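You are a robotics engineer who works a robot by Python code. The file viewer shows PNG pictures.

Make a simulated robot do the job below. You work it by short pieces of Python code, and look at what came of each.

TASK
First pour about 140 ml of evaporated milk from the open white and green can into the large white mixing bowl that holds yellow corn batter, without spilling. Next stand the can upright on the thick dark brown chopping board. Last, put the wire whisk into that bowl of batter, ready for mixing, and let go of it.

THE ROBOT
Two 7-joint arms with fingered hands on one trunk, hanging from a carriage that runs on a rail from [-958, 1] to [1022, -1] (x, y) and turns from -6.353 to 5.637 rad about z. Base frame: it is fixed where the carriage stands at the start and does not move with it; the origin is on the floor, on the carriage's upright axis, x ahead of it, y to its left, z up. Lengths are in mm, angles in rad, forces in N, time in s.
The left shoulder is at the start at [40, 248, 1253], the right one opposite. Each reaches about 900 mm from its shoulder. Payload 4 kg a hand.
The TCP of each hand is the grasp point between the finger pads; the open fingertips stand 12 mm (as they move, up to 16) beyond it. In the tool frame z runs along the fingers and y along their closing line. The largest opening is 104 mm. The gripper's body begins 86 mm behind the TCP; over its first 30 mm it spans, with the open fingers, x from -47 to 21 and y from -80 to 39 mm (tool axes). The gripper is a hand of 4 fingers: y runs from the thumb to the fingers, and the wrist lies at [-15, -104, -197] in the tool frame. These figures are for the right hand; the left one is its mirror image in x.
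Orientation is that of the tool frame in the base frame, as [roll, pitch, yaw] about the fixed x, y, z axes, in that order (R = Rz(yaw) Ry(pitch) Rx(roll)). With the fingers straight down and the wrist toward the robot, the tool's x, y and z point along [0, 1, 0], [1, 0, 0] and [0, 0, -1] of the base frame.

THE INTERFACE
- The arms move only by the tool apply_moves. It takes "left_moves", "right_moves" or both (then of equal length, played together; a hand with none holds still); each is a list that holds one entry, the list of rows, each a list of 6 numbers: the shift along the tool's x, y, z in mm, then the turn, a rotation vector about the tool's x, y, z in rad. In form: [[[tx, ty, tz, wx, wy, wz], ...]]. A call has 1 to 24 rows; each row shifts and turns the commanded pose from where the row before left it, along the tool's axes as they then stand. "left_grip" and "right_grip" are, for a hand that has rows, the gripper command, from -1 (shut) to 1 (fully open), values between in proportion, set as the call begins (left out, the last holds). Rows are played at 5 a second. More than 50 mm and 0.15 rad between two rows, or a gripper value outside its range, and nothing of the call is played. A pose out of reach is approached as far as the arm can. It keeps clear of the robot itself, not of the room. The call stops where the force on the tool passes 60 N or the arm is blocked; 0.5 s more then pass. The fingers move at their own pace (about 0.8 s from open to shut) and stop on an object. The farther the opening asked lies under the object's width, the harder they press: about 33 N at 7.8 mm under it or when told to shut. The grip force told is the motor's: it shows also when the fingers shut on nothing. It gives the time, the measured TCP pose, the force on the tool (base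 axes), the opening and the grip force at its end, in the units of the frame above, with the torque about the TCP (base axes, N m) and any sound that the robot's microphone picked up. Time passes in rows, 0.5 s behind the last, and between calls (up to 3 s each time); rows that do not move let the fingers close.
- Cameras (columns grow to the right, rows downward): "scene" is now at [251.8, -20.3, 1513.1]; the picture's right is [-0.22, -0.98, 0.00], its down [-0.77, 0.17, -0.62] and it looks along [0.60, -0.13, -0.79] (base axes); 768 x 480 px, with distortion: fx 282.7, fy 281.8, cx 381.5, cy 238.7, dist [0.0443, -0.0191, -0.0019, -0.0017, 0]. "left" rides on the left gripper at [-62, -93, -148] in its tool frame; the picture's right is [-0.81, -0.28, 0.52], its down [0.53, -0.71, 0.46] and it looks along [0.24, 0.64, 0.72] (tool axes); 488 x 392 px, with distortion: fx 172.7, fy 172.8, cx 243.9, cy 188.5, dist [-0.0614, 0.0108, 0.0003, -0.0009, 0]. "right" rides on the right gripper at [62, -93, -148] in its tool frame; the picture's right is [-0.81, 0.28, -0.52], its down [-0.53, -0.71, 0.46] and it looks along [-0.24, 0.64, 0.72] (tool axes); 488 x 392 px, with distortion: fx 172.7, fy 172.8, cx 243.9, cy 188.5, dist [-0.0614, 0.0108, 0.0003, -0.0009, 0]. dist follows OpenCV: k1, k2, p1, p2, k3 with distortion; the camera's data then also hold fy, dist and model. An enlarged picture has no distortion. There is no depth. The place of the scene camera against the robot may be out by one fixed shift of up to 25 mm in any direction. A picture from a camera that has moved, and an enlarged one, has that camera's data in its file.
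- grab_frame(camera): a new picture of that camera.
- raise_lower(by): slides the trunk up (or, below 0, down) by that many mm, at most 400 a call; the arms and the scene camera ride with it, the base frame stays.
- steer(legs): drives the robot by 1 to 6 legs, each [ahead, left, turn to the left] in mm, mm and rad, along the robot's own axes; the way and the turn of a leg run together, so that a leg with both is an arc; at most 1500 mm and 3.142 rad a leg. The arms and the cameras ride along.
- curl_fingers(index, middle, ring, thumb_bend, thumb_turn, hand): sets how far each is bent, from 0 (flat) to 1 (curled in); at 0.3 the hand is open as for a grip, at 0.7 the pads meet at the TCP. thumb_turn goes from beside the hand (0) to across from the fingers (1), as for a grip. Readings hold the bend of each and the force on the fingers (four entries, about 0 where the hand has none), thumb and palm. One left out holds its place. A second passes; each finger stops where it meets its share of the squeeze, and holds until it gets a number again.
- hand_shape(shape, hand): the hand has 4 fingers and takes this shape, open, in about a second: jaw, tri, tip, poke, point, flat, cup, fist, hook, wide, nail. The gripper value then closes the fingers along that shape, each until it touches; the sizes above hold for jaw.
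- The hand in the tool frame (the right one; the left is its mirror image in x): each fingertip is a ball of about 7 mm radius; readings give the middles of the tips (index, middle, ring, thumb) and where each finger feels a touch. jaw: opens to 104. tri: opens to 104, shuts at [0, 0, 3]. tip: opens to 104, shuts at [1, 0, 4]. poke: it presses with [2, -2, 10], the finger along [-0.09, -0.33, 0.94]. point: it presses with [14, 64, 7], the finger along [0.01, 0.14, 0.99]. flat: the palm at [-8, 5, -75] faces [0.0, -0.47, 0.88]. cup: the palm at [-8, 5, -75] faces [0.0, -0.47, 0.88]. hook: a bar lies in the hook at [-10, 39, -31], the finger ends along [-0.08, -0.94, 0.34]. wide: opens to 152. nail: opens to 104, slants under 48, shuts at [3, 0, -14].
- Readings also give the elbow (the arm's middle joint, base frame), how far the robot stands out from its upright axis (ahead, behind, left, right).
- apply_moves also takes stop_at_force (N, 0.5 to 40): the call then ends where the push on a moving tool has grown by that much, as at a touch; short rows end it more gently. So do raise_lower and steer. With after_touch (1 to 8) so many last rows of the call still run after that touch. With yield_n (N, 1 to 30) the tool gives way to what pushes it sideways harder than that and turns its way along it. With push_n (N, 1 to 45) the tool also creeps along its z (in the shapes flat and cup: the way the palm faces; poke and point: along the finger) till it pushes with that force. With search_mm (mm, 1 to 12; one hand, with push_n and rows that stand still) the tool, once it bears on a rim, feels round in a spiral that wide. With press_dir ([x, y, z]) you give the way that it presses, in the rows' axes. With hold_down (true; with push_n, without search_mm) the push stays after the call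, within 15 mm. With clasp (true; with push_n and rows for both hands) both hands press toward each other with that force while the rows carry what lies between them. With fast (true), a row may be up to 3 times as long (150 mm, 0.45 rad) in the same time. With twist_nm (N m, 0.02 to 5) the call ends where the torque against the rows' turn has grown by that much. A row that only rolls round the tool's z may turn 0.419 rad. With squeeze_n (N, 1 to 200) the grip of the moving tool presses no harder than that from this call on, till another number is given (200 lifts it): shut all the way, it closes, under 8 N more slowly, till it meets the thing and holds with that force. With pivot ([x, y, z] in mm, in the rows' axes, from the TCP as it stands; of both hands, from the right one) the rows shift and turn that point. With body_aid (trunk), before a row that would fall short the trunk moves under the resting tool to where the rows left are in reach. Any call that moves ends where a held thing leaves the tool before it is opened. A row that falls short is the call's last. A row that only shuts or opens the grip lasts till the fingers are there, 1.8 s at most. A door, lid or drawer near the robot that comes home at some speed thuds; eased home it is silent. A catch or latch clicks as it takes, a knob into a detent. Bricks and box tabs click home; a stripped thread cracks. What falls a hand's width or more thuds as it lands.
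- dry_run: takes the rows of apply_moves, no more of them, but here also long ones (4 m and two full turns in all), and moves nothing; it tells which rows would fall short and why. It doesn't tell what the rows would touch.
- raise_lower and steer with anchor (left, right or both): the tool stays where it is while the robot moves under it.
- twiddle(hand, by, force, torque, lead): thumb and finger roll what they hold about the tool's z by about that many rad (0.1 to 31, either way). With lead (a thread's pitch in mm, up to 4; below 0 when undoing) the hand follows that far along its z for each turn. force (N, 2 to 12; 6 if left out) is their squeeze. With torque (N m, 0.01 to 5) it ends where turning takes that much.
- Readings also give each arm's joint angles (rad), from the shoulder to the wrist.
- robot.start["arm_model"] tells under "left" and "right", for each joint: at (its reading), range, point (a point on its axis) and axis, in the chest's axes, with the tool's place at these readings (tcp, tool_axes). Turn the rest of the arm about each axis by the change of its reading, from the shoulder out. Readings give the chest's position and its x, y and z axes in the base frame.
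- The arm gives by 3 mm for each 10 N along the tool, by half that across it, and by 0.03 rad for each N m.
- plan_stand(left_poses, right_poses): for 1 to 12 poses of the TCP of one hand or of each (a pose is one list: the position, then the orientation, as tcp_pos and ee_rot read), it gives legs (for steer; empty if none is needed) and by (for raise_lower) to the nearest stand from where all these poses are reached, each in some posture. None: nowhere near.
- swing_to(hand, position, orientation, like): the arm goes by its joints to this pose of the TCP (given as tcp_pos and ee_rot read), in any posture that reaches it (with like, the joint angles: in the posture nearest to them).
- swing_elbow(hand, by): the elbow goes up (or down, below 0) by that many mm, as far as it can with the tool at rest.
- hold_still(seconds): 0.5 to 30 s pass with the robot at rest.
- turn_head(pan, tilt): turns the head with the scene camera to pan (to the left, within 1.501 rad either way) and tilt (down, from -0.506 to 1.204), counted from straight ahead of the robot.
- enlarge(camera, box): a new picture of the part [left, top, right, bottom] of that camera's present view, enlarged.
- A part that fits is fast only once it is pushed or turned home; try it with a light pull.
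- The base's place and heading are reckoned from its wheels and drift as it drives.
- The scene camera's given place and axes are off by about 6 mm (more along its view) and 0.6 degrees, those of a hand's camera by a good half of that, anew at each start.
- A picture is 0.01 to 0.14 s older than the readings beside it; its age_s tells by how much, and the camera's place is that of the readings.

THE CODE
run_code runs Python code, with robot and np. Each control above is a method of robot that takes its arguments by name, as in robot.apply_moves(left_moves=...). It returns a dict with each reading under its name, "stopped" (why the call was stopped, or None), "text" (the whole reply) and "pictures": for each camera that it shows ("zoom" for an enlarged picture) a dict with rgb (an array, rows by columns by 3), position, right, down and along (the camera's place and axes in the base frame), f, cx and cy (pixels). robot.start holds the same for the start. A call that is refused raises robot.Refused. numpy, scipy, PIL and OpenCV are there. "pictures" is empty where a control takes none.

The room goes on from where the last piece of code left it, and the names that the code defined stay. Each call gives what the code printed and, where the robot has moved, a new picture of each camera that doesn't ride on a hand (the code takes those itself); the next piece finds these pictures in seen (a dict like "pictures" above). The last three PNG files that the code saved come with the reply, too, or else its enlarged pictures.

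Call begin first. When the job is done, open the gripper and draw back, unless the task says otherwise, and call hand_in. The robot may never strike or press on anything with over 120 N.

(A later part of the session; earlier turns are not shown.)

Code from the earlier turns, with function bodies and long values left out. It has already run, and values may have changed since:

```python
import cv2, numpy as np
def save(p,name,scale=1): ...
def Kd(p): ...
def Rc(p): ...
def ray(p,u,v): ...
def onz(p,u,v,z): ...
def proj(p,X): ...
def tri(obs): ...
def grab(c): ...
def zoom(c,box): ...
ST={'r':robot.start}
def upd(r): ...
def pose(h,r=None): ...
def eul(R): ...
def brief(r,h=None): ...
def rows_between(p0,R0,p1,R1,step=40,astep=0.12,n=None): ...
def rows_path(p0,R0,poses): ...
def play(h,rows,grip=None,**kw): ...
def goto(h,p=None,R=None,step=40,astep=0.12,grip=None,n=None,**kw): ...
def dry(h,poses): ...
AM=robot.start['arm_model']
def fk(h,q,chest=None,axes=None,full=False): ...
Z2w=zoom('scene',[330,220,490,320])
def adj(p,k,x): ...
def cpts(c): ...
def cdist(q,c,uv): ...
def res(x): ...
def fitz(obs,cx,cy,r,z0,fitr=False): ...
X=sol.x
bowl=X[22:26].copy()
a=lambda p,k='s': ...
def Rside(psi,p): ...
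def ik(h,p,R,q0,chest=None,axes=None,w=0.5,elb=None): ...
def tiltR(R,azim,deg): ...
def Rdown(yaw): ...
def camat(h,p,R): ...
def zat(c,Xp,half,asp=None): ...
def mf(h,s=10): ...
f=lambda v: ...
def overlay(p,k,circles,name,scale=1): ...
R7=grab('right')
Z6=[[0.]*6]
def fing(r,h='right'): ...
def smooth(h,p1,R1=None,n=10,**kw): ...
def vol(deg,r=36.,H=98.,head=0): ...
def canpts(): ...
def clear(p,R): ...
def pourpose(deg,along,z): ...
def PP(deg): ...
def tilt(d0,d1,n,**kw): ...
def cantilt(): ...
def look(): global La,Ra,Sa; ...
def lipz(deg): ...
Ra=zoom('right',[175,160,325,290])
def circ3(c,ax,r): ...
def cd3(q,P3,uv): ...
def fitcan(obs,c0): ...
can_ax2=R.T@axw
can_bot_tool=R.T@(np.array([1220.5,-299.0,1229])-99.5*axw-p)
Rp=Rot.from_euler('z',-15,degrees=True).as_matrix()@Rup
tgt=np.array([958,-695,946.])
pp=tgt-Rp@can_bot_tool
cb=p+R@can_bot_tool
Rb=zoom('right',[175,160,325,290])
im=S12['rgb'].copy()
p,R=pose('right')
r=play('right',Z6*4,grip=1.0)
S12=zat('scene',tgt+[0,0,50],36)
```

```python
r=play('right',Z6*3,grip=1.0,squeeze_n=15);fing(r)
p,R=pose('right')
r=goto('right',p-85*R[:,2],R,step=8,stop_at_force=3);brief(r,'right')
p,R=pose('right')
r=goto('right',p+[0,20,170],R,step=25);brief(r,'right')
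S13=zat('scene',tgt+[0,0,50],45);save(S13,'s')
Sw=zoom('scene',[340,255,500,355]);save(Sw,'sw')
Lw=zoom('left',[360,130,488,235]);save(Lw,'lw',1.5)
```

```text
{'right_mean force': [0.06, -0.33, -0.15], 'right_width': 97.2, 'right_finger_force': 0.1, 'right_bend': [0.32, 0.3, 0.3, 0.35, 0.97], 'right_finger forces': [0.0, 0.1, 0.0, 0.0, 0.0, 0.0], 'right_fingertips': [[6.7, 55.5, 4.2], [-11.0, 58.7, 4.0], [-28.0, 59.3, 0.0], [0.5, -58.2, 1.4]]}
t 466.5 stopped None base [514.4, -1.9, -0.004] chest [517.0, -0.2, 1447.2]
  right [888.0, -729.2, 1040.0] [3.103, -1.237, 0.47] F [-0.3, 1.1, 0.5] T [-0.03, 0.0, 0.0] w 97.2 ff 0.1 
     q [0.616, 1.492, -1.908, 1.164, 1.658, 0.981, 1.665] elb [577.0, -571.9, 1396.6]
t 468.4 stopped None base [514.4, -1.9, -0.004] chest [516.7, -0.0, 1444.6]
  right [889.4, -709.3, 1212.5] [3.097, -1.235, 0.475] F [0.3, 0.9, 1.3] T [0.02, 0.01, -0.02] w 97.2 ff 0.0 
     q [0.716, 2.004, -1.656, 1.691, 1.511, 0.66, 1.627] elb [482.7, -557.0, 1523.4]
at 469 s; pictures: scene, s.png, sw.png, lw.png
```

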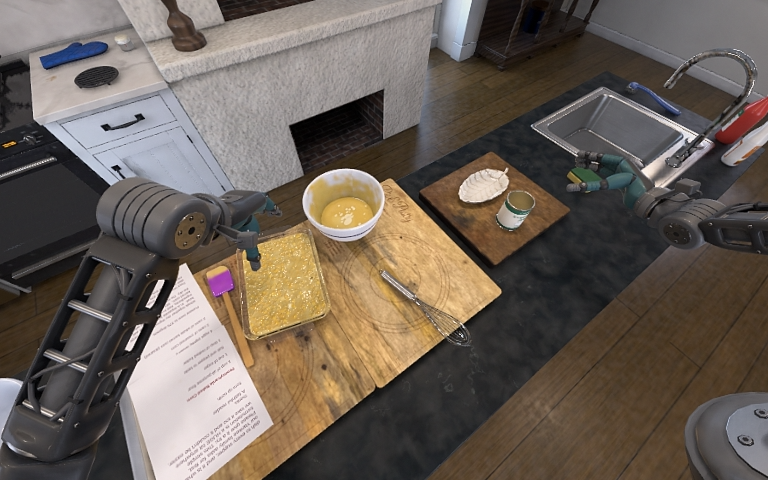

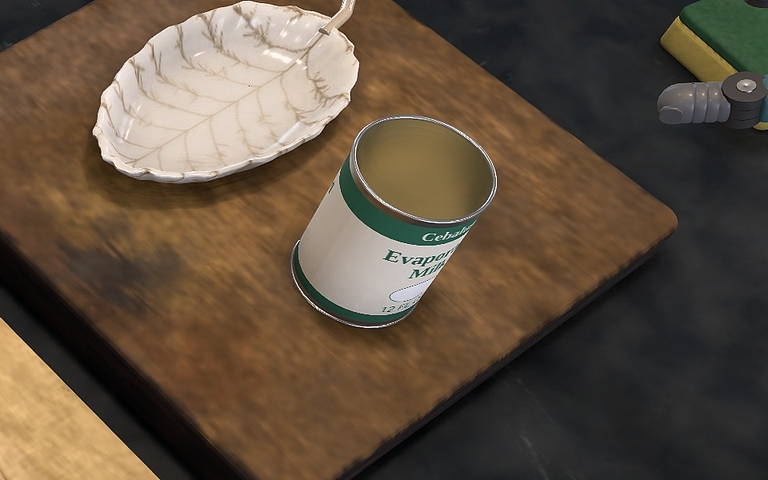

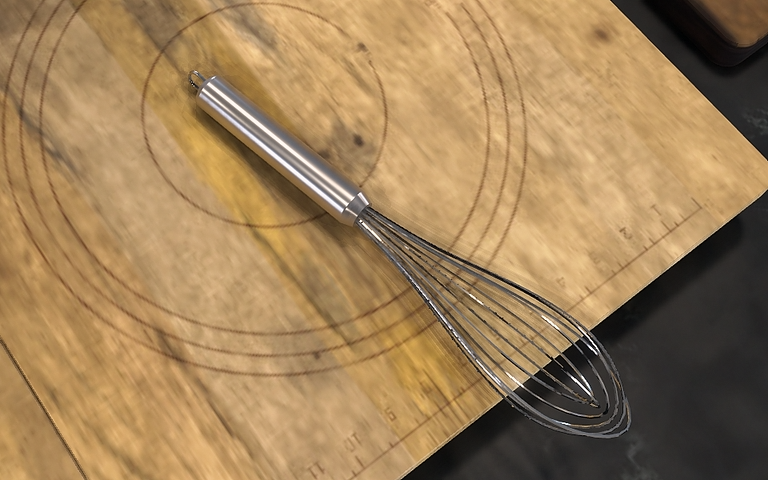

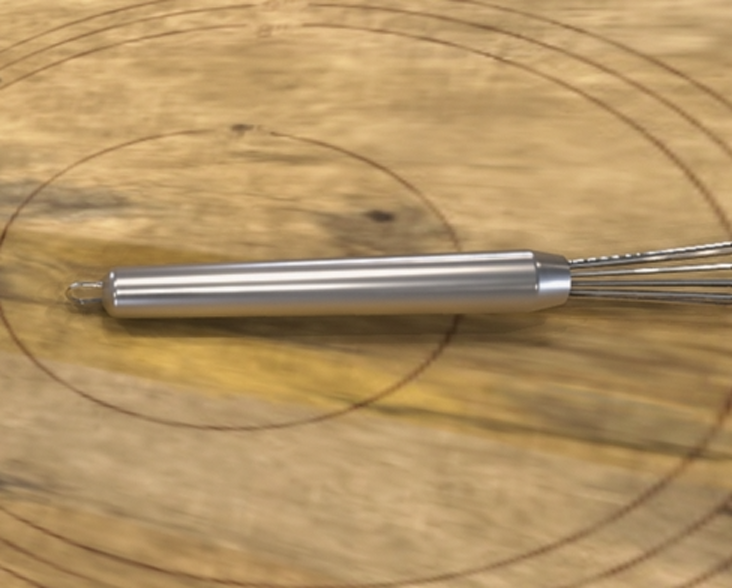

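```python
we,e1=tri([(a(Sw),205,86),(a(Lw,'l'),107/1.5,293/1.5),(a(Z2w),143,116)]);wn,e2=tri([(a(Sw),363,214),(a(Lw,'l'),570/1.5,279/1.5),(a(Z2w),280,226)])
print(we,e1,wn,e2)
u=(we-wn)/np.linalg.norm(we-wn);print(u,np.linalg.norm(we-wn))
def online(p,uv,A,d):
    o,r_=ray(p,*uv);t=np.linalg.lstsq(np.c_[d,-r_],o-A,rcond=None)[0];return t[0],np.linalg.norm(A+d*t[0]-o-r_*t[1])
print('tip',online(a(Sw),(618,430),we,-u),'wide',online(a(Sw),(597,332),we,-u),online(a(Sw),(520,410),we,-u))
print('handle r',online(a(Sw),(290,132),we,-u),online(a(Sw),(269,158),we,-u))
r=goto('left',[1130,130,1240],Rdown(-50),step=30);brief(r,'left')
def Rwh(u):
    x=-u/np.linalg.norm(u);z=np.array([0,0,-1.]);z=z-x*(x@z);z/=np.linalg.norm(z);return np.c_[x,np.cross(z,x),z]
Rw=Rwh(u);pw=we-36*u
ub=np.array([-0.25,-0.97,0]);ub/=np.linalg.norm(ub);ang=np.radians(40);u2=ub*np.cos(ang)+np.array([0,0,np.sin(ang)])
pb=np.r_[bowl[:2],1135]+130*ub
q=np.array(ST['r']['right_joint angles'])
for n,p_,R_ in [('pre',pw+[0,0,150],Rw),('g',pw,Rw),('up',pw+[0,0,220],Rw),('bowl hi',pb+[0,0,130],Rwh(u2)),('bowl',pb,Rwh(u2))]:
    q,e,P=ik('right',p_,R_,q);print(n,q,round(e,1),P[3].round(),P[5].round())
dry('right',[(pw+[0,0,200],Rw),(pw,Rw),(pw+[0,0,250],Rw),(pb+[0,0,130],Rwh(u2)),(pb,Rwh(u2))])
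```

```text
[1019.311 -256.049  985.779] [0.6403439724046616, 1.6182213634742195, 0.9787489299910834] [ 906.771 -278.419  996.086] [0.32154985005583375, 1.629024805768543, 1.4063532793072075]
[ 0.977  0.194 -0.089] 115.20355781516561
tip (np.float64(274.83144620296713), np.float64(3.048577253673252)) wide (np.float64(241.50621295329466), np.float64(27.33717475850098)) (np.float64(234.99989199187968), np.float64(25.658334545217343))
handle r (np.float64(56.18099824860051), np.float64(9.291449471120597)) (np.float64(56.020109568054366), np.float64(8.919119395227426))
t 472.9 stopped None base [514.4, -1.9, -0.004] chest [518.7, -1.6, 1452.7]
  left [1130.4, 130.2, 1240.9] [3.138, 0.0, 0.701] F [0.0, 0.6, 0.4] T [0.0, -0.03, 0.0] w 103.8 ff 0.0 
     q [0.944, 0.572, -0.717, 1.597, 1.136, -1.36, -0.183] elb [805.2, 404.6, 1305.9]
pre [ 1.771  1.007 -2.156  1.646 -0.763  1.079  1.659] 0.0 [ 751. -511. 1475.] [1036. -359. 1334.]
g [ 1.427  0.848 -2.132  1.385 -0.708  0.917  1.422] 0.0 [ 786. -477. 1403.] [1036. -359. 1184.]
up [ 1.858  1.062 -2.067  1.697 -0.783  1.205  1.771] 0.0 [ 735. -521. 1490.] [1036. -359. 1404.]
bowl hi [ 1.644  0.128 -2.516  0.085 -1.175  1.21   2.952] 140.4 [ 883. -275. 1451.] [1231. -322. 1478.]
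bowl [ 1.438  0.168 -2.516  0.085 -1.085  0.976  2.952] 152.0 [ 874. -288. 1385.] [1219. -349. 1340.]
right hand would fall short: row 4, 5 (row 4: joint 5, 7 at its end (1 is at the shoulder); short by 53.0 mm and 0.471 rad; another posture of the arm reaches the last pose; with body_aid the robot looks for a place from which the rows are in reach)
right fingertips at the last pose, as now bent (base frame): [[1242.0, -404.0, 1125.0], [1241.0, -418.0, 1136.0], [1239.0, -428.0, 1150.0], [1129.0, -379.0, 1131.0]]
at 473 s; pictures: scene
```

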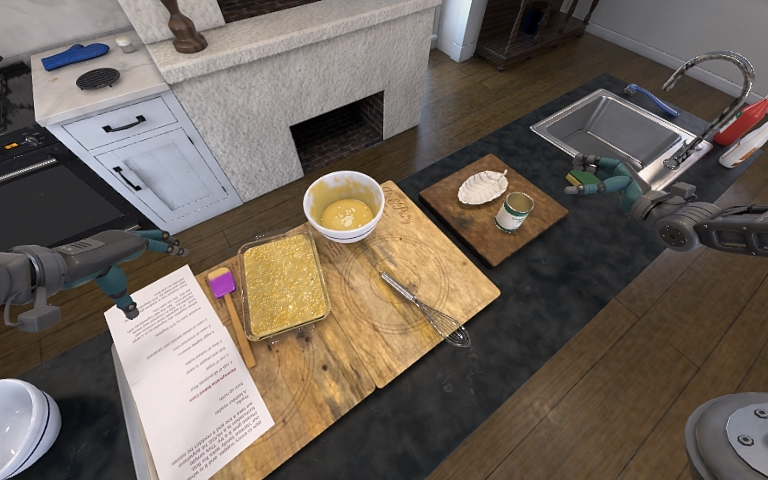

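```python
rng=np.random.default_rng(0)
lo,hi=np.array(AM['right']['range']).T
def sols(p,R,n=25,chest=None):
    out=[]
    for i in range(n):
        q,e,P=ik('right',p,R,rng.uniform(lo+.2,hi-.2),chest,w=0.05)
        if e<1 and all(np.abs(q-o[0]).max()>0.4 for o in out): out.append((q,P))
    return out
for q,P in sols(pw,Rw): print('g',q,P[3].round(),min((q-lo).min(),(hi-q).min()).round(2))
for azb in (-60,-90,-110):
    ub=np.array([np.cos(np.radians(azb)),np.sin(np.radians(azb)),0]);u2=ub*np.cos(ang)+np.array([0,0,np.sin(ang)]);pb=np.r_[bowl[:2],1135]+130*ub
    for q,P in sols(pb,Rwh(u2)): print(azb,q,P[3].round(),min((q-lo).min(),(hi-q).min()).round(2))
```

```text
g [ 1.638  0.706 -2.516  1.385 -0.319  0.822  1.203] [ 817. -448. 1445.] 0.05
g [ 1.583 -0.314  2.405  1.385 -1.616 -1.397 -2.799] [ 873. -171. 1434.] 0.09
g [ 1.638 -0.249  2.516  1.385  1.424  1.319  0.35 ] [ 878. -189. 1449.] 0.05
g [ 0.5    0.725 -0.665  1.385  1.515 -1.476 -1.468] [ 701. -452. 1240.] 0.53
g [ 1.125  0.914 -1.668  1.385 -1.03   1.061  1.567] [ 756. -489. 1354.] 0.9
g [ 0.379  0.554 -0.368  1.385 -1.862  1.655  1.642] [ 688. -412. 1202.] 0.35
g [ 0.336  0.423 -0.193  1.386  1.11  -1.773 -1.547] [ 684. -378. 1181.] 0.23
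-60 [ 1.774 -0.222  2.516  1.122  2.306  0.298  0.531] [ 877. -197. 1493.] 0.05
-60 [ 0.74   0.333 -0.273  1.122  0.172 -0.919 -0.616] [ 788. -349. 1244.] 0.73
-60 [ 0.825  0.502 -0.591  1.122 -2.812  0.876  2.739] [ 790. -392. 1273.] 0.05
-60 [ 1.253  0.715 -1.475  1.122  0.644 -0.695  0.072] [ 810. -441. 1373.] 1.09
-60 [ 1.529  0.681 -1.979  1.122  0.771 -0.565  0.327] [ 826. -434. 1429.] 0.59
-60 [ 0.952  0.618 -0.898  1.122  0.457 -0.82  -0.222] [ 795. -420. 1307.] 1.02
-60 [ 1.774  0.518 -2.516  1.121 -2.284  0.387 -2.453] [ 847. -396. 1487.] 0.05
-60 [ 0.838 -0.222  0.626  1.122  2.812  0.876  1.856] [ 813. -197. 1257.] 0.05
-60 [ 1.64  -0.351  2.201  1.122 -0.85  -0.426 -2.293] [ 872. -163. 1456.] 0.05
-60 [ 1.774  0.518 -2.516  1.122  0.857 -0.388  0.689] [ 847. -396. 1487.] 0.05
-90 [ 1.175  0.707 -1.374  1.275  0.38  -1.235  0.551] [ 805. -439. 1356.] 0.77
-90 [ 0.631  0.102 -0.048  1.275 -0.476 -1.199 -0.216] [ 773. -283. 1210.] 0.5
-90 [ 1.821  0.49  -2.516  1.275  0.941 -0.904  1.026] [ 849. -388. 1502.] 0.05
-90 [ 0.756 -0.351  0.588  1.275  2.212  0.913  2.544] [ 790. -155. 1244.] 0.05
-90 [ 0.726  0.426 -0.509  1.275 -0.124 -1.292  0.098] [ 778. -371. 1245.] 0.72
-90 [ 0.756 -0.351  0.588  1.275 -0.929 -0.914 -0.598] [ 790. -155. 1244.] 0.05
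-90 [ 0.633  0.132 -0.086  1.275  2.696  1.211  2.952] [ 773. -291. 1211.] 0.05
-110 [ 0.786  0.431 -0.655  1.273 -0.166 -1.606  0.425] [ 789. -370. 1256.] 0.4
-110 [ 0.716  0.329 -0.474  1.273  2.812  1.578 -2.825] [ 783. -342. 1236.] 0.05
-110 [ 0.636  0.065 -0.103  1.273 -0.687 -1.454  0.093] [ 775. -269. 1210.] 0.47
-110 [ 1.811  0.427 -2.494  1.273 -2.027  1.195 -1.951] [ 857. -369. 1501.] 0.07
-110 [ 0.712 -0.351  0.463  1.273 -1.198 -1.135 -0.145] [ 781. -152. 1237.] 0.05
-110 [ 1.132  0.634 -1.302  1.273 -2.812  1.578 -2.384] [ 813. -419. 1342.] 0.05
-110 [ 1.786  0.455 -2.438  1.273  1.073 -1.225  1.174] [ 855. -376. 1494.] 0.13
at 473 s; pictures: none, as the robot has not moved
```

```python
p,R=pose('right');r=goto('right',p+[0,30,80],R,step=25)
ph=pw+[0,0,270]
q,e,P=ik('right',ph,Rw,np.array([1.4,1.0,-1.5,1.65,2.0,-1.4,-1.4]));print(q,e,P[3])
r=upd(robot.swing_to(hand='right',position=ph.tolist(),orientation=eul(Rw),like=q.tolist()));brief(r,'right')
def bowlpose(azb,deg=40,rad=130,z=1135):
    ub=np.array([np.cos(np.radians(azb)),np.sin(np.radians(azb)),0]);u2=ub*np.cos(np.radians(deg))+np.array([0,0,np.sin(np.radians(deg))]);return np.r_[bowl[:2],z]+rad*ub,Rwh(u2)
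pb,Rb_=bowlpose(-75)
dry('right',[(pw+[0,0,100],Rw),(pw,Rw),(pw+[0,0,250],Rw),(pb+[0,0,140],Rb_),(pb,Rb_)])
save(grab('right'),'r',2)
```

```text
[ 1.469  1.112 -1.439  1.708  2.161 -1.444 -1.176] 0.0003002782197544729 [ 727.078 -528.171 1439.278]
t 480.6 stopped None base [514.4, -1.9, -0.004] chest [517.2, -0.8, 1455.9]
  right [984.5, -263.0, 1259.2] [3.139, -0.094, -2.941] F [-0.4, -1.3, -0.5] T [0.0, -0.02, 0.0] w 97.2 ff 0.1 
     q [1.456, 1.108, -1.433, 1.702, 2.157, -1.445, -1.183] elb [729.2, -525.8, 1439.7]
every row is in reach
right fingertips at the last pose, as now bent (base frame): [[1307.0, -377.0, 1130.0], [1313.0, -390.0, 1141.0], [1316.0, -400.0, 1155.0], [1196.0, -410.0, 1135.0]]
at 481 s; pictures: scene, r.png
```

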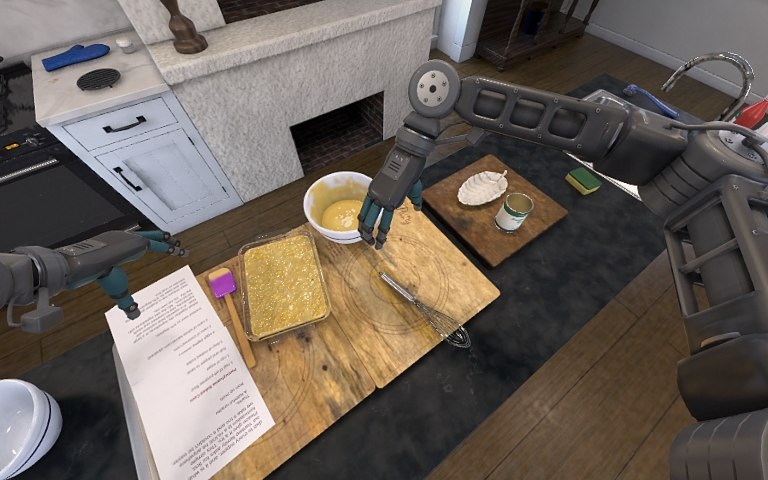

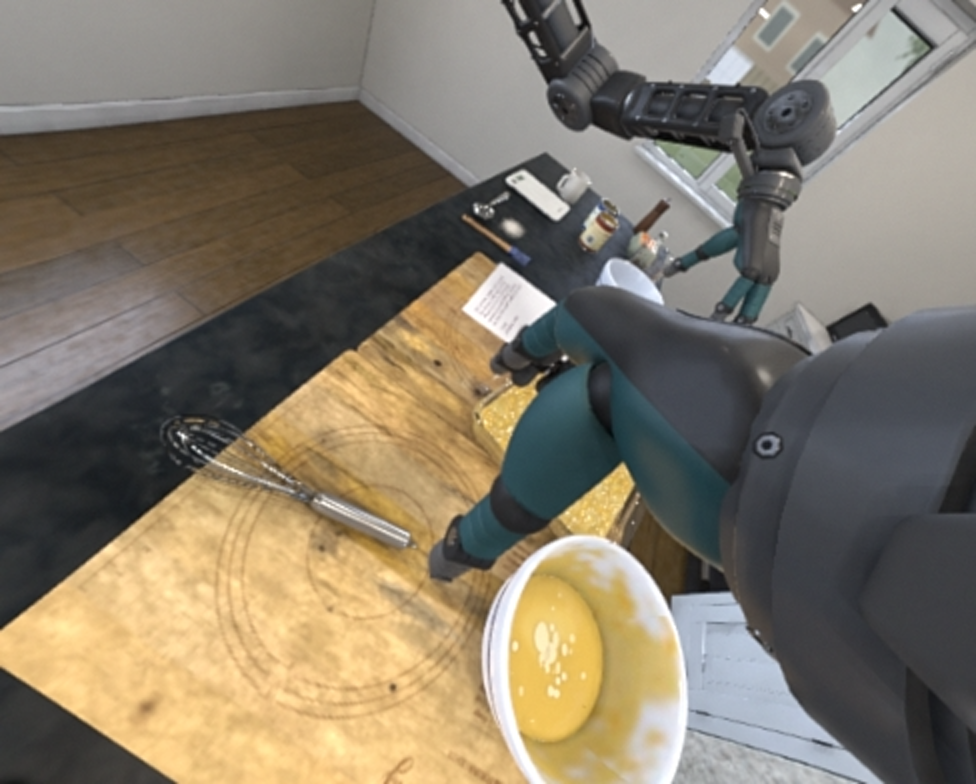

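```python
r=play('right',Z6*5,grip=-0.05,squeeze_n=15)
r=goto('right',pw+[0,0,60],Rw,step=22);brief(r,'right');fing(r)
def ovw(z,k,name,sc=1):
    im=cv2.resize(z['rgb'],None,fx=sc,fy=sc,interpolation=cv2.INTER_CUBIC)
    for uu in proj(adj(z,k,X),[we-u*t for t in np.linspace(0,115,12)]): cv2.circle(im,(int(round(uu[0]*sc)),int(round(uu[1]*sc))),2,(255,0,0),-1)
    save(im,name)
R14=zoom('right',[90,150,320,335]);ovw(R14,'r','r',2)
S14=zoom('scene',[330,220,490,320]);ovw(S14,'s','s')
L14=zat('left',pw+[0,0,30],45);ovw(L14,'l','l',1.5)
```

```text
t 487.4 stopped None base [514.4, -1.9, -0.004] chest [518.7, -1.3, 1451.1]
  right [984.8, -262.1, 1049.6] [-3.138, -0.089, -2.944] F [-0.7, 0.3, -0.5] T [0.04, 0.0, 0.03] w 49.4 ff 0.0 
     q [1.175, 0.993, -1.588, 1.515, 2.065, -1.145, -1.459] elb [743.5, -503.6, 1372.6]
{'right_width': 49.4, 'right_finger_force': 0.0, 'right_bend': [0.51, 0.51, 0.51, 0.51, 1.0], 'right_finger forces': [0.1, 0.1, 0.0, 0.1, 0.0, 0.0], 'right_fingertips': [[6.1, 32.1, 3.9], [-11.5, 31.8, 3.9], [-28.2, 32.1, 0.9], [-0.1, -32.8, 3.2]]}
at 487 s; pictures: scene, r.png, s.png, l.png
```

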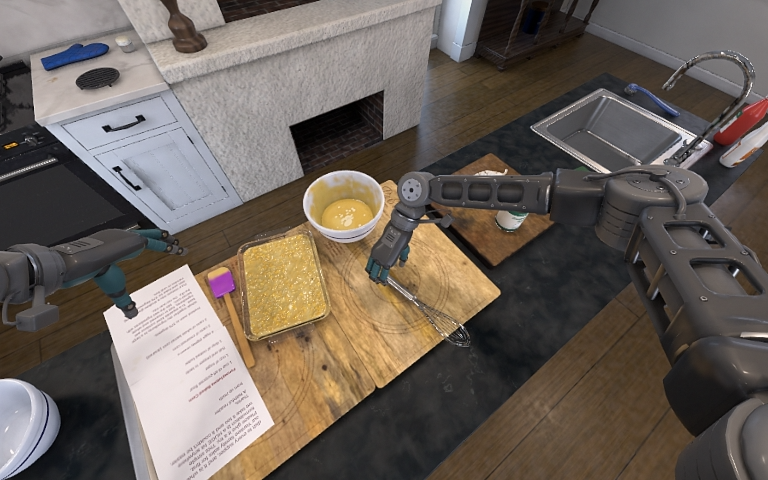

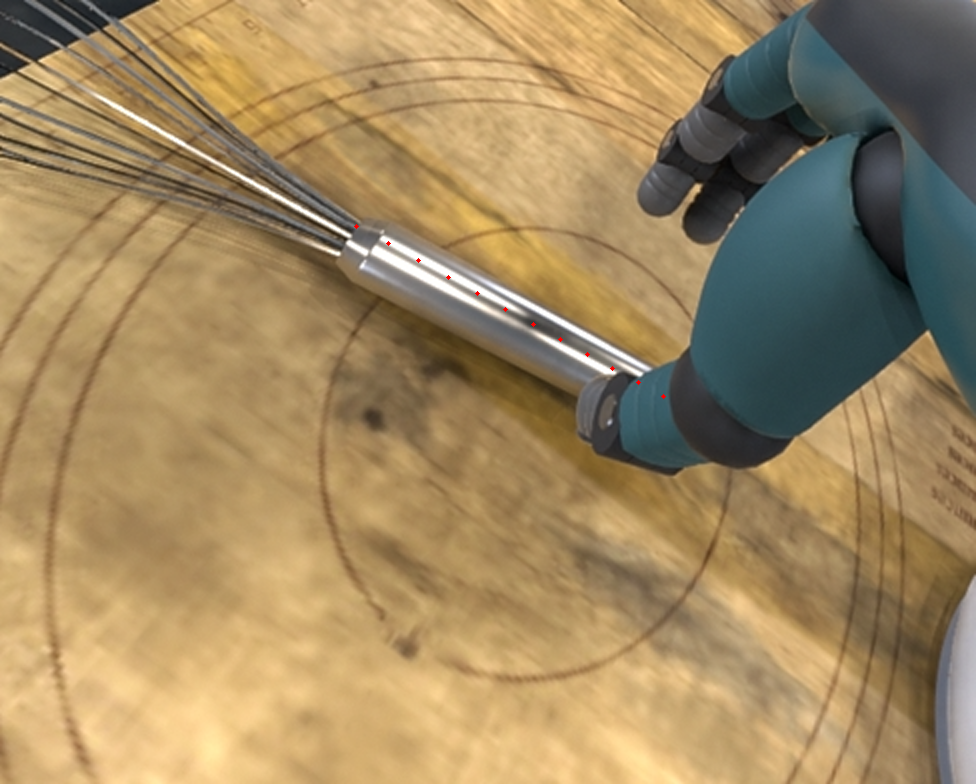

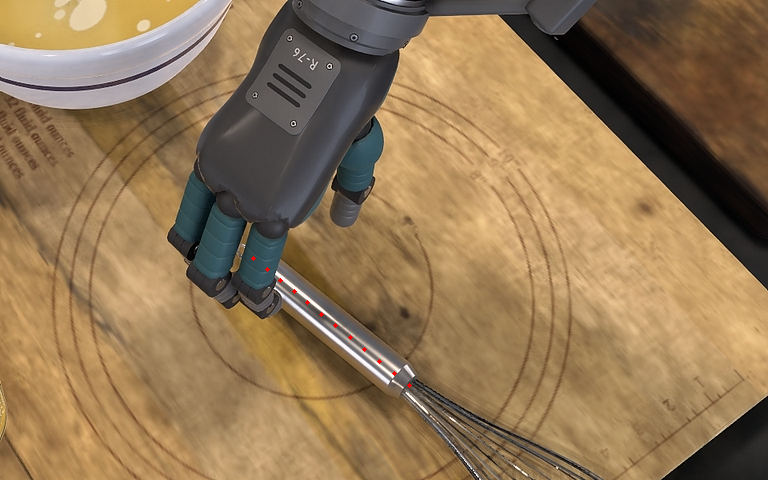

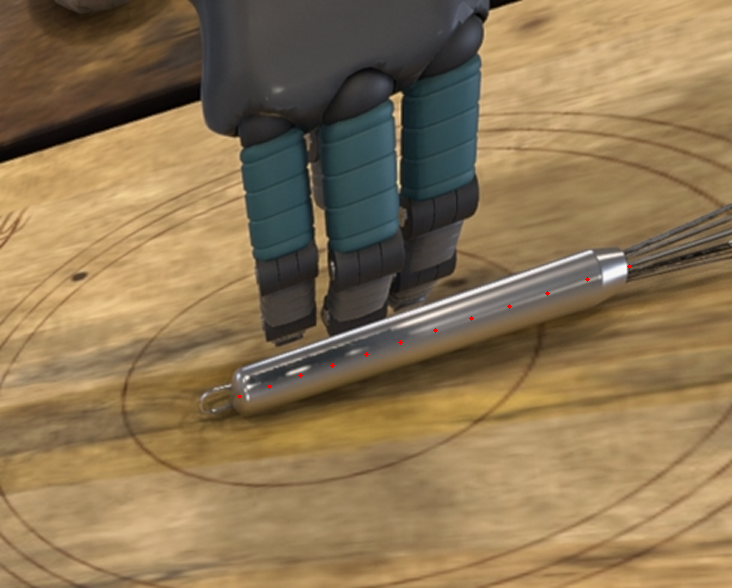

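```python
wn2,e=tri([(a(R14,'r'),349/2,243/2),(a(L14,'l'),627/1.5,264/1.5),(a(S14),409,386)]);print(wn2,e,wn)
print(tri([(a(R14,'r'),349/2,243/2),(a(L14,'l'),627/1.5,264/1.5)]))
print('dot',tri([(a(R14,'r'),373/2,418/2),(a(L14,'l'),455/1.5,283/1.5),(a(S14),404,312)]))
print(onz(a(R14,'r'),349/2,243/2,996),onz(a(R14,'r'),600/2,372/2,987))
we=we+[0,-3,-1];wn=wn+[0,-3.5,0];u=(we-wn)/np.linalg.norm(we-wn);Rw=Rwh(u);pw=we-35*u;print(pw)
r=goto('right',pw+[0,0,18],Rw,step=8,stop_at_force=3);brief(r,'right')
r=goto('right',pw+[0,0,-1],Rw,step=1.5,stop_at_force=2.5);brief(r,'right');fing(r)
R15=zoom('right',[130,130,320,280]);ovw(R15,'r','r',2)
L15=zat('left',pw+[0,0,10],33);ovw(L15,'l','l',1.5)
```

```text
[ 907.438 -281.275  992.53 ] [1.3920069311004932, 1.6038705983349046, 1.8738651965779465] [ 906.771 -278.419  996.086]
(array([ 907.491, -282.549,  993.062]), [0.9827515792040212, 0.9827515792040138])
dot (array([ 947.79 , -311.8  ,  973.695]), [0.880280914714217, 1.2200418441474457, 1.38081352767114])
[ 909.158 -283.842  996.   ] [ 996.03 -263.58  987.  ]
[ 985.177 -265.986  988.208]
t 489.6 stopped None base [514.4, -1.9, -0.004] chest [518.7, -1.6, 1453.5]
  right [984.9, -266.0, 1005.5] [3.138, -0.094, -2.944] F [-0.3, 0.1, 0.0] T [-0.04, -0.02, 0.0] w 49.4 ff 0.1 
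     q [1.107, 0.937, -1.6, 1.407, 2.08, -1.108, -1.546] elb [751.2, -492.0, 1353.5]
t 492.6 stopped None base [514.4, -1.9, -0.004] chest [518.7, -1.6, 1453.5]
  right [986.8, -266.3, 988.3] [-3.141, -0.101, -2.945] F [-0.2, -0.7, 1.7] T [0.05, -0.02, 0.02] w 49.8 ff 0.1 
     q [1.079, 0.904, -1.599, 1.354, 2.077, -1.103, -1.571] elb [753.1, -486.1, 1345.1]
{'right_width': 49.8, 'right_finger_force': 0.1, 'right_bend': [0.51, 0.51, 0.51, 0.51, 1.0], 'right_finger forces': [0.0, 2.1, 0.0, 0.0, 0.1, 0.0], 'right_fingertips': [[6.1, 32.1, 3.9], [-11.5, 31.8, 3.9], [-28.2, 32.1, 0.9], [-0.1, -32.8, 3.2]], 'right_touch': [None, [-15.5, 31.0, 12.4], None, None]}
at 493 s; pictures: scene, r.png, l.png
```

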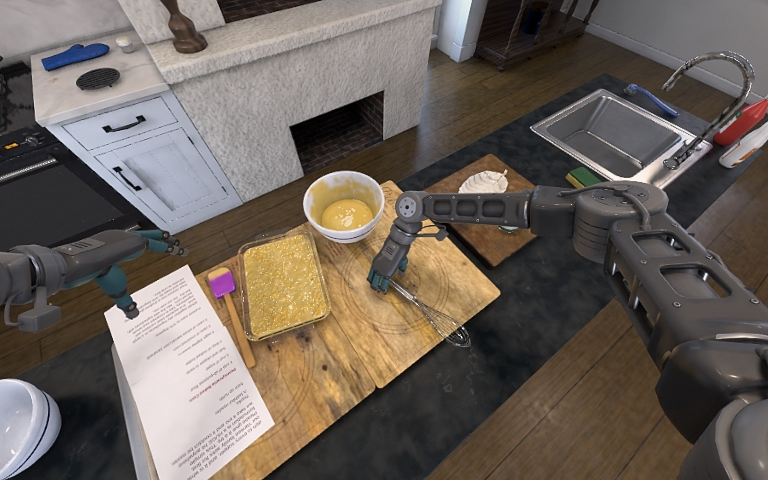

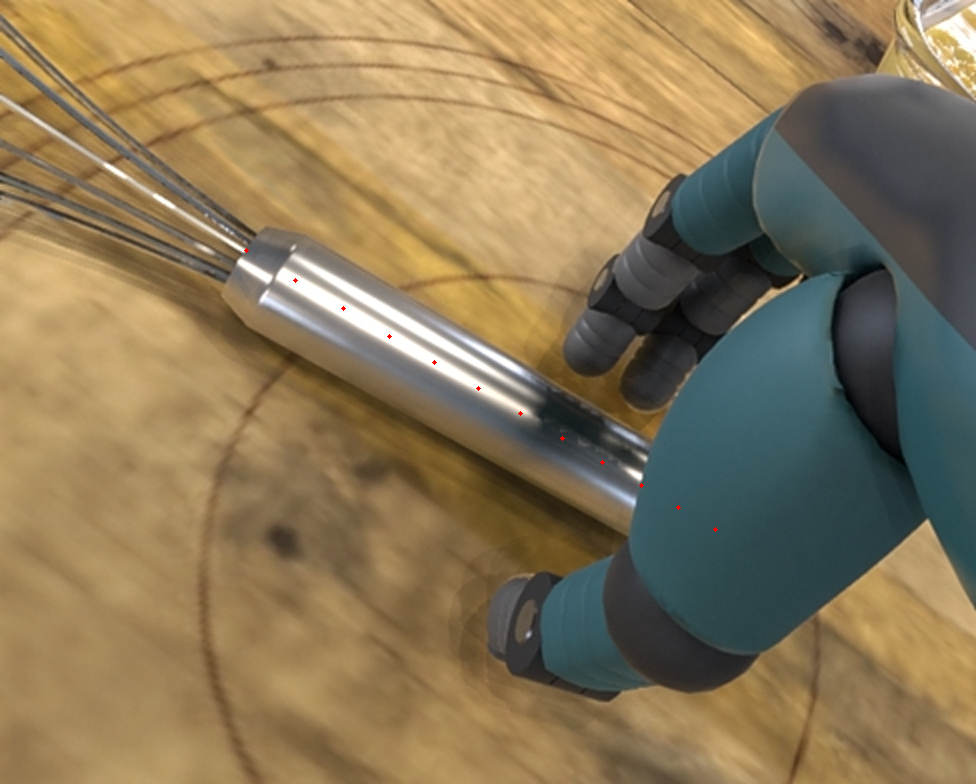

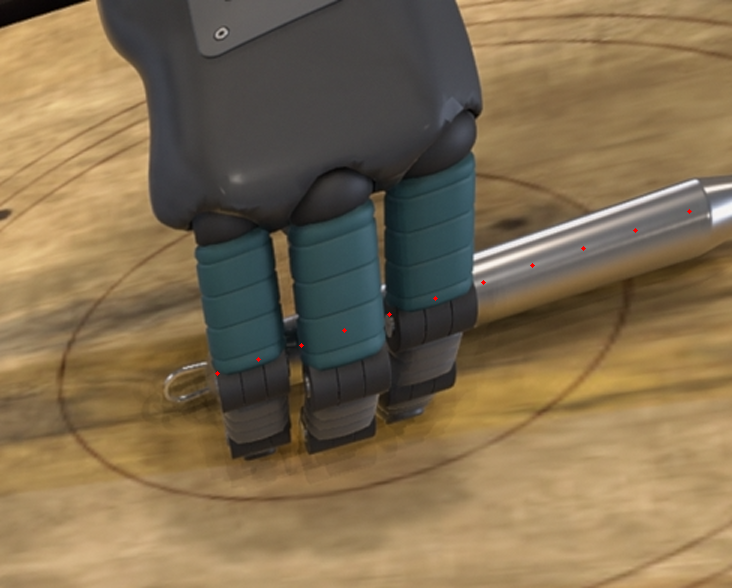

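```python
p,R=pose('right');r=goto('right',p+[-1,0,1.0],Rw,n=2);fing(r)
r=play('right',Z6*10,grip=-1,squeeze_n=5);fing(r);brief(r,'right')
r=play('right',Z6*6,grip=-1,squeeze_n=22);fing(r);brief(r,'right')
R16=zoom('right',[60,90,320,300]);save(R16,'r',2)
L16=zat('left',pw+[0,0,10],33);ovw(L16,'l','l',1.5)
```

```text
{'right_width': 49.8, 'right_finger_force': 0.0, 'right_bend': [0.51, 0.51, 0.51, 0.51, 1.0], 'right_finger forces': [0.1, 1.7, 0.0, 0.0, 0.0, 0.0], 'right_fingertips': [[6.1, 32.1, 3.9], [-11.5, 31.8, 3.9], [-28.2, 32.1, 0.9], [-0.1, -32.8, 3.2]], 'right_touch': [None, [-15.3, 30.8, 12.2], None, None]}
{'right_mean force': [-0.05, 0.3, 0.72], 'right_width': 15.9, 'right_finger_force': 4.9, 'right_bend': [0.66, 0.67, 0.68, 0.61, 1.0], 'right_finger forces': [3.0, 1.9, 1.2, 0.0, 6.1, 0.1], 'right_fingertips': [[5.7, 11.6, 3.9], [-10.3, 11.7, 4.1], [-27.2, 9.6, 0.1], [-0.4, -18.7, 3.0]], 'right_touch': [[7.1, 7.2, 3.1], [-10.0, 6.1, 3.2], [-26.8, 5.3, -1.0], [0.0, -13.6, 1.9]]}
t 496.6 stopped None base [514.4, -1.9, -0.004] chest [518.7, -1.6, 1453.5]
  right [984.0, -266.8, 988.7] [-3.141, -0.101, -2.936] F [-0.4, 0.1, -0.4] T [0.0, 0.01, -0.01] w 15.9 ff 4.9 
     q [1.079, 0.906, -1.597, 1.36, 2.075, -1.107, -1.574] elb [753.4, -487.2, 1348.0]
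{'right_mean force': [-0.15, 0.04, 0.07], 'right_width': 12.4, 'right_finger_force': 21.6, 'right_bend': [0.67, 0.68, 0.7, 0.61, 1.0], 'right_finger forces': [12.3, 6.0, 2.3, 0.0, 20.4, 0.1], 'right_fingertips': [[5.7, 11.6, 3.9], [-11.9, 9.9, 2.8], [-28.2, 8.8, -0.8], [0.9, -18.0, 2.2]], 'right_touch': [[6.5, 8.0, 3.5], [-10.9, 5.0, 3.6], [-26.7, 3.5, -0.7], [0.3, -14.6, 2.3]]}
t 497.9 stopped None base [514.4, -1.9, -0.004] chest [518.7, -1.6, 1453.5]
  right [984.0, -266.9, 988.7] [-3.141, -0.101, -2.936] F [-0.2, 0.3, -0.1] T [-0.01, 0.0, 0.02] w 12.4 ff 21.6 
     q [1.079, 0.906, -1.597, 1.358, 2.075, -1.108, -1.576] elb [752.8, -487.0, 1346.3]
at 498 s; pictures: scene, r.png, l.png
```

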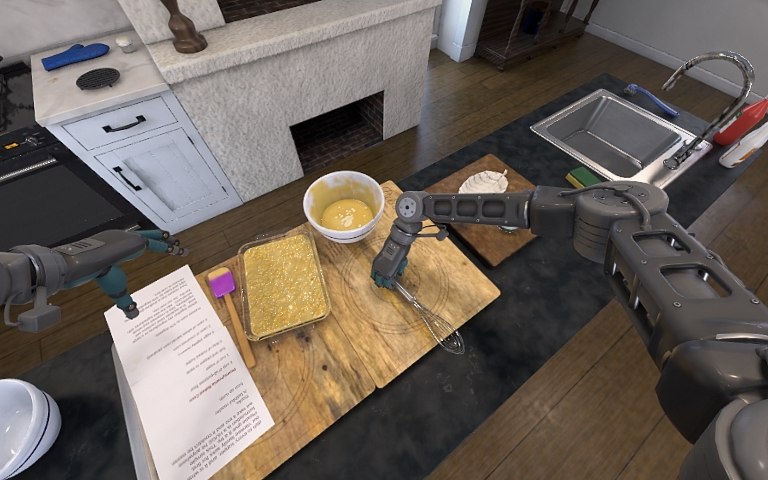

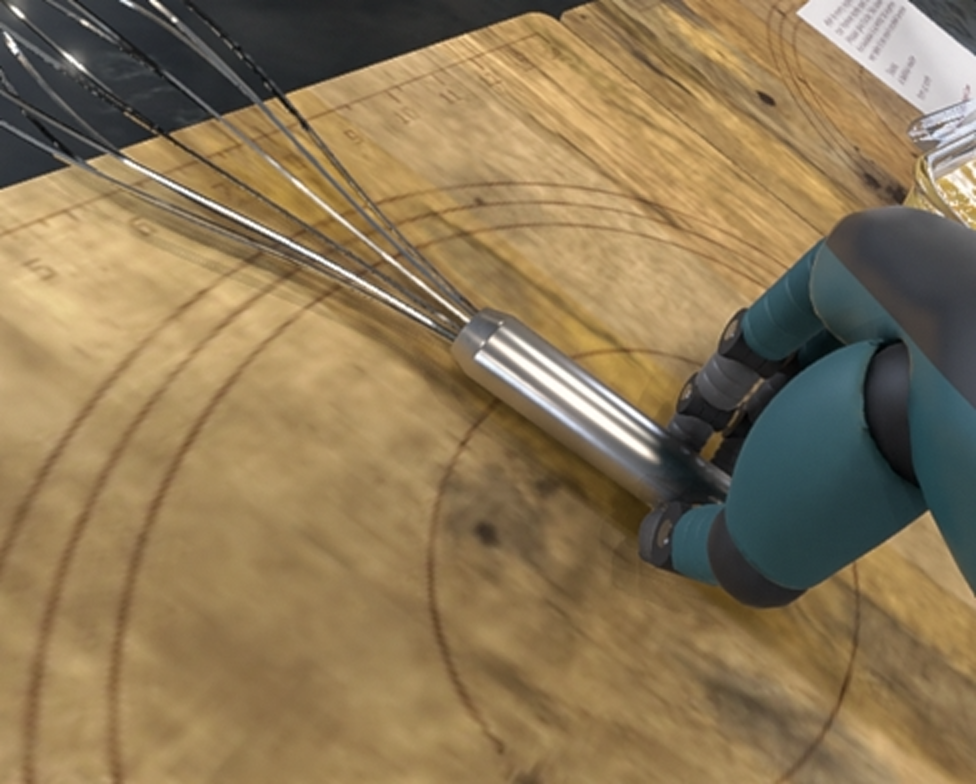

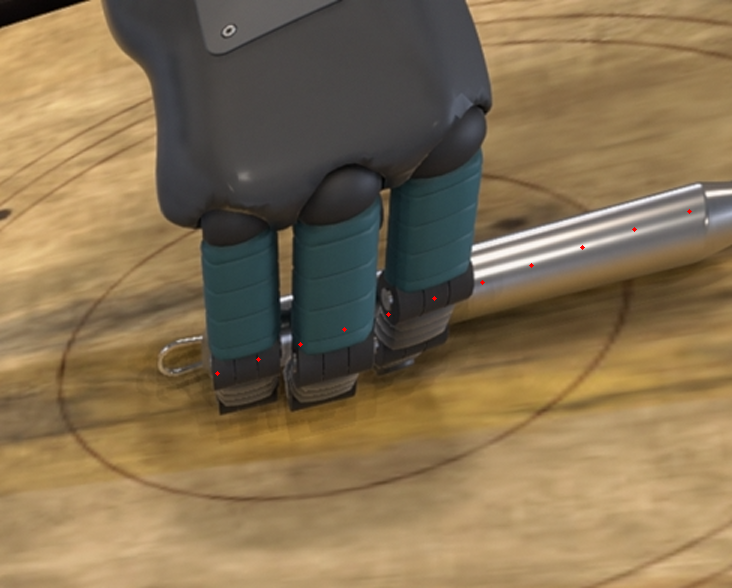

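```python
p,R=pose('right')
r=smooth('right',p+[0,0,60],R,n=10);fing(r)
print(mf('right',6));brief(ST['r'],'right')
R17=zoom('right',[0,40,320,300]);save(R17,'r',2)
S17=zoom('scene',[340,240,520,380]);save(S17,'s')
L17=zoom('left',[300,90,488,240]);save(L17,'l',2)
```

```text
{'right_width': 12.4, 'right_finger_force': 22.0, 'right_bend': [0.67, 0.68, 0.69, 0.61, 1.0], 'right_finger forces': [11.4, 7.9, 2.2, 0.2, 21.4, 0.0], 'right_fingertips': [[5.7, 11.6, 3.9], [-9.8, 8.9, 3.5], [-28.0, 9.2, 0.0], [0.9, -18.0, 2.2]], 'right_touch': [[7.8, 7.8, 2.6], [-10.0, 6.6, 2.6], [-26.4, 3.5, -0.9], [0.3, -13.3, 2.1]]}
[-0.03  0.04 -0.8 ]
t 506.2 stopped None base [514.4, -1.9, -0.004] chest [519.1, -0.7, 1450.5]
  right [984.0, -266.9, 1047.3] [-3.141, -0.099, -2.936] F [-0.3, 0.4, 0.1] T [-0.01, -0.06, -0.04] w 11.6 ff 21.8 
     q [1.182, 0.99, -1.597, 1.497, 2.077, -1.159, -1.477] elb [743.8, -504.2, 1371.7]
at 506 s; pictures: scene, r.png, s.png, l.png
```

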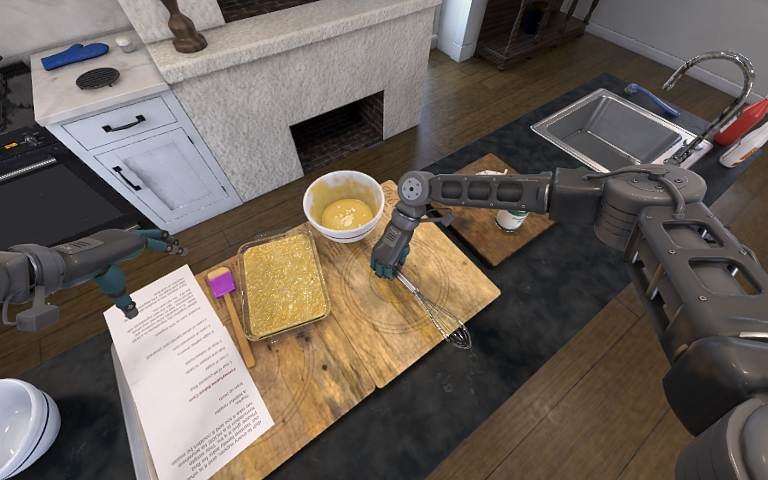

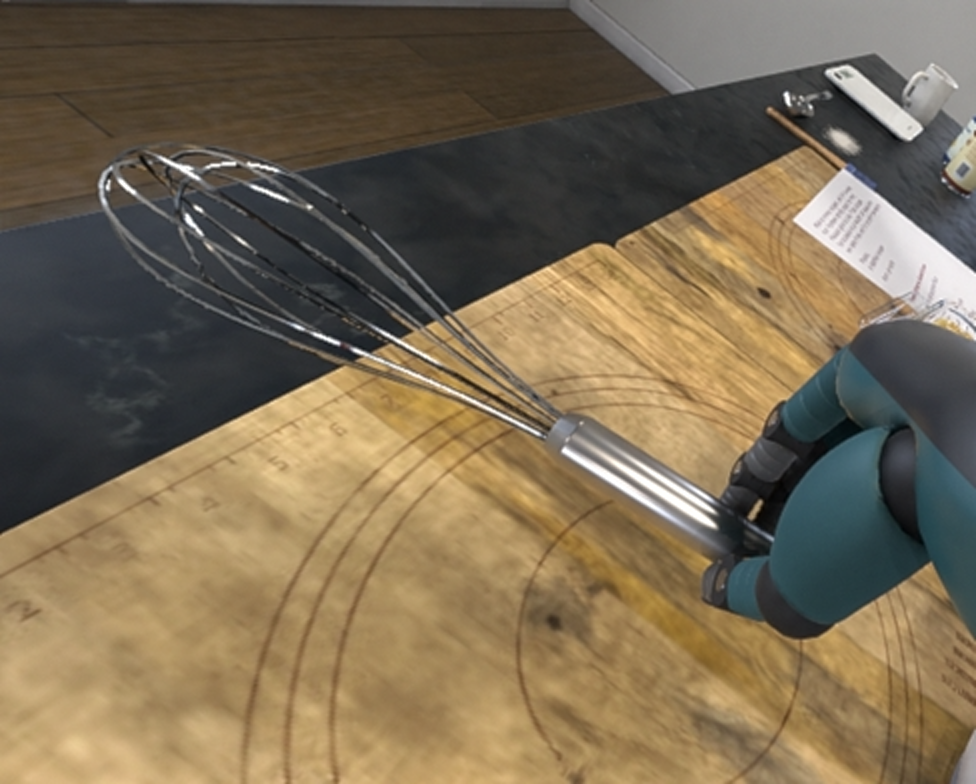

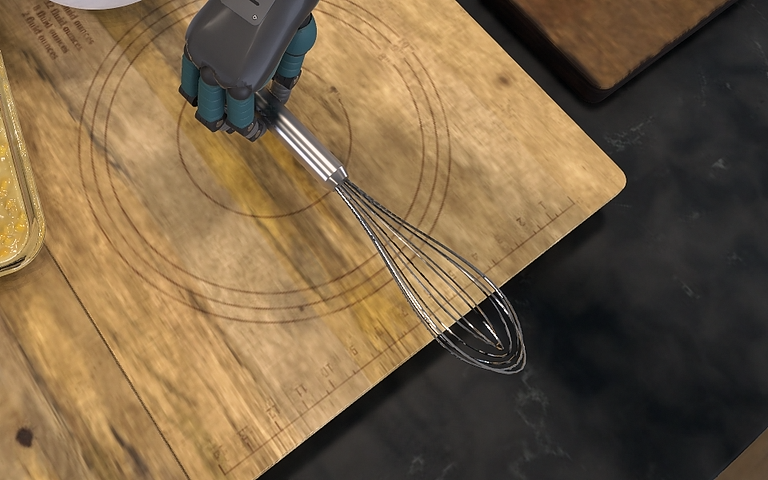

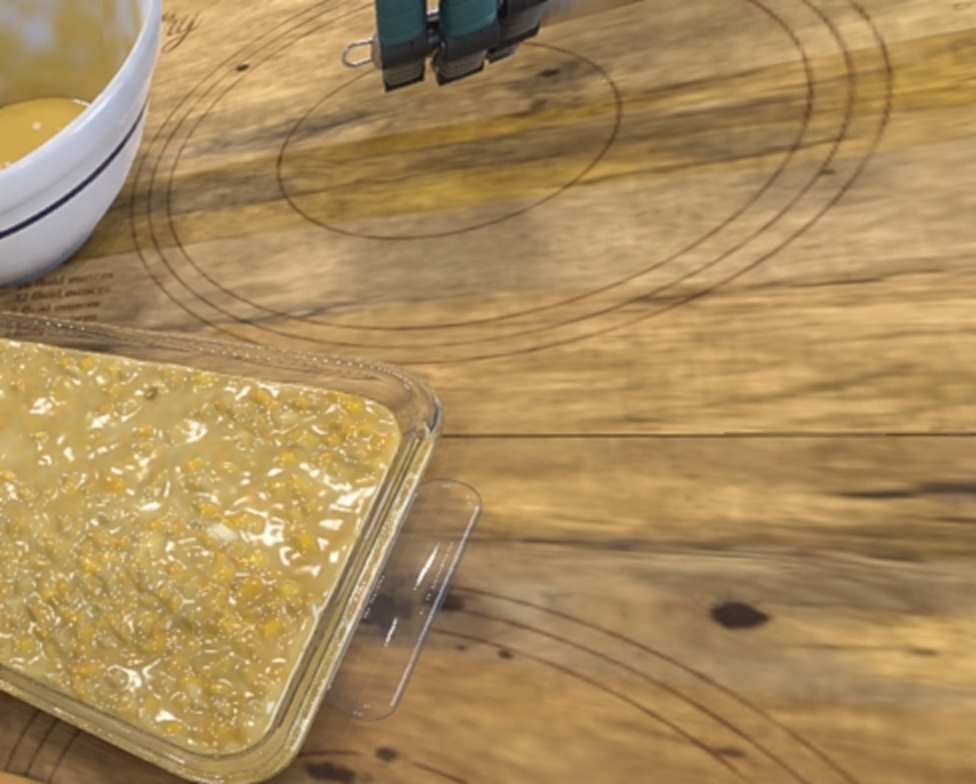

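```python
p,R=pose('right')
n3,e=tri([(a(R17,'r'),551/2,429/2),(a(S17),341,184)]);t3,e2=tri([(a(R17,'r'),122/2,160/2),(a(S17),513,368)])
nt=R.T@(n3-p);tt=R.T@(t3-p);print(nt,e,tt,e2)
h0=np.array([0,-3.,0.5]);wd=(tt-h0)/np.linalg.norm(tt-h0);print(wd,np.linalg.norm(tt-h0),(nt-h0)/np.linalg.norm(nt-h0))
for uv in [(484,275),(437,336),(510,310),(463,362),(522,340)]: print(online(a(S17),uv,p+R@h0,R@wd))
for uv in [(330,200),(210,308),(230,152),(130,255)]: print(online(a(R17,'r'),np.array(uv)/2,p+R@h0,R@wd))
im=cv2.resize(R7['rgb'],None,fx=3,fy=3,interpolation=cv2.INTER_CUBIC)
for z_,rr in [(1097,110),(1060,100),(1030,90),(1003,77),(985,62),(974,50)]:
    for uu in proj(a(R7,'r'),cpts([bowl[0],bowl[1],z_,rr])[::10]): cv2.circle(im,(int(uu[0]*3),int(uu[1]*3)),1,(255,0,0),-1)
save(im[520:1020,120:700],'r',1.6)
```

```text
[78.166  4.471 11.299] [1.0916149559171298, 1.0916149559168802] [236.556  21.634  29.451] [3.5137123814567275, 3.513712381456944]
[0.987 0.103 0.121] 239.5908402960518 [0.986 0.094 0.136]
(np.float64(186.4140685344695), np.float64(25.850014383885174))
(np.float64(192.42245947724143), np.float64(24.175763641464407))
(np.float64(212.4303202559764), np.float64(21.795166408949687))
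(np.float64(214.42550667410677), np.float64(23.45280098936954))
(np.float64(229.87373381731342), np.float64(13.719521745312612))
(np.float64(185.01196660331604), np.float64(24.682415475952112))
(np.float64(189.52120982928506), np.float64(27.212425792924783))
(np.float64(219.8833238536108), np.float64(19.930275521667983))
(np.float64(218.24039372406486), np.float64(26.10931214382082))
at 506 s; pictures: r.png
```

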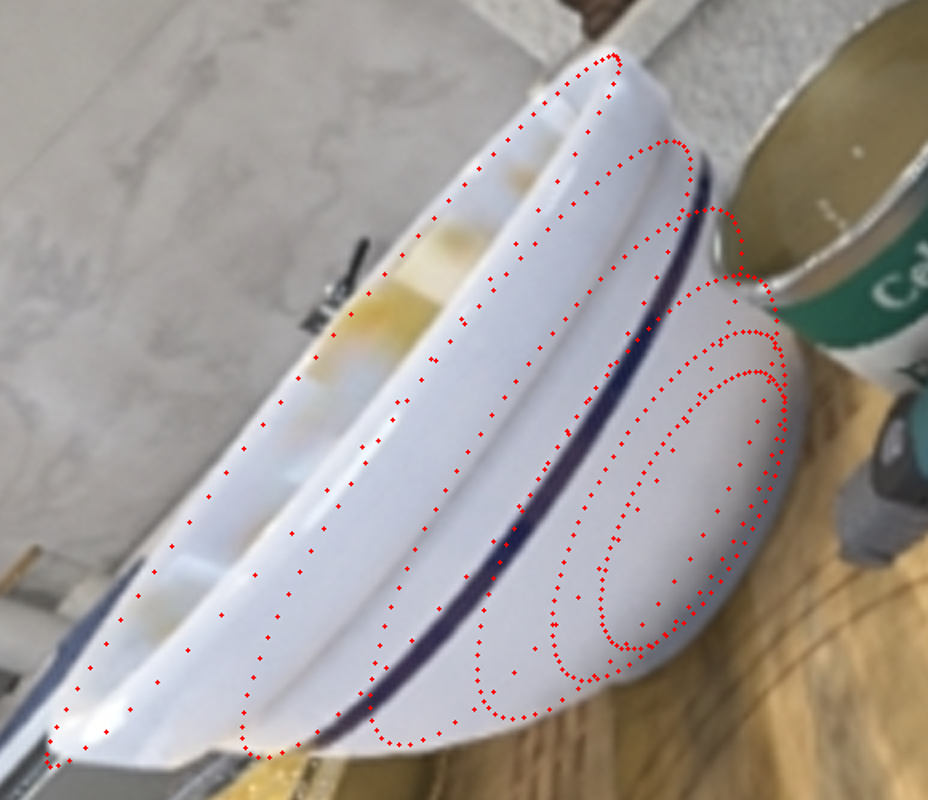

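```python
T=[];F=[]
for i in range(30):
    r=upd(robot.hold_still(seconds=0.5));T.append(r['right_ft_torque']);F.append(r['right_mean force'])
T=np.array(T);F=np.array(F);print(T.mean(0),T.std(0)/30**.5,F.mean(0))
print('COM from TCP mm',1000*np.linalg.norm(T.mean(0)[:2])/abs(F.mean(0)[2]))
R18=zoom('right',[0,40,320,300]);save(np.hstack([R17['rgb'],R18['rgb']]),'r')
```

```text
[-0.002 -0.008 -0.001] [0.004 0.004 0.003] [-0.074 -0.015 -0.425]
COM from TCP mm 19.996154955265826
at 522 s; pictures: scene, r.png
```

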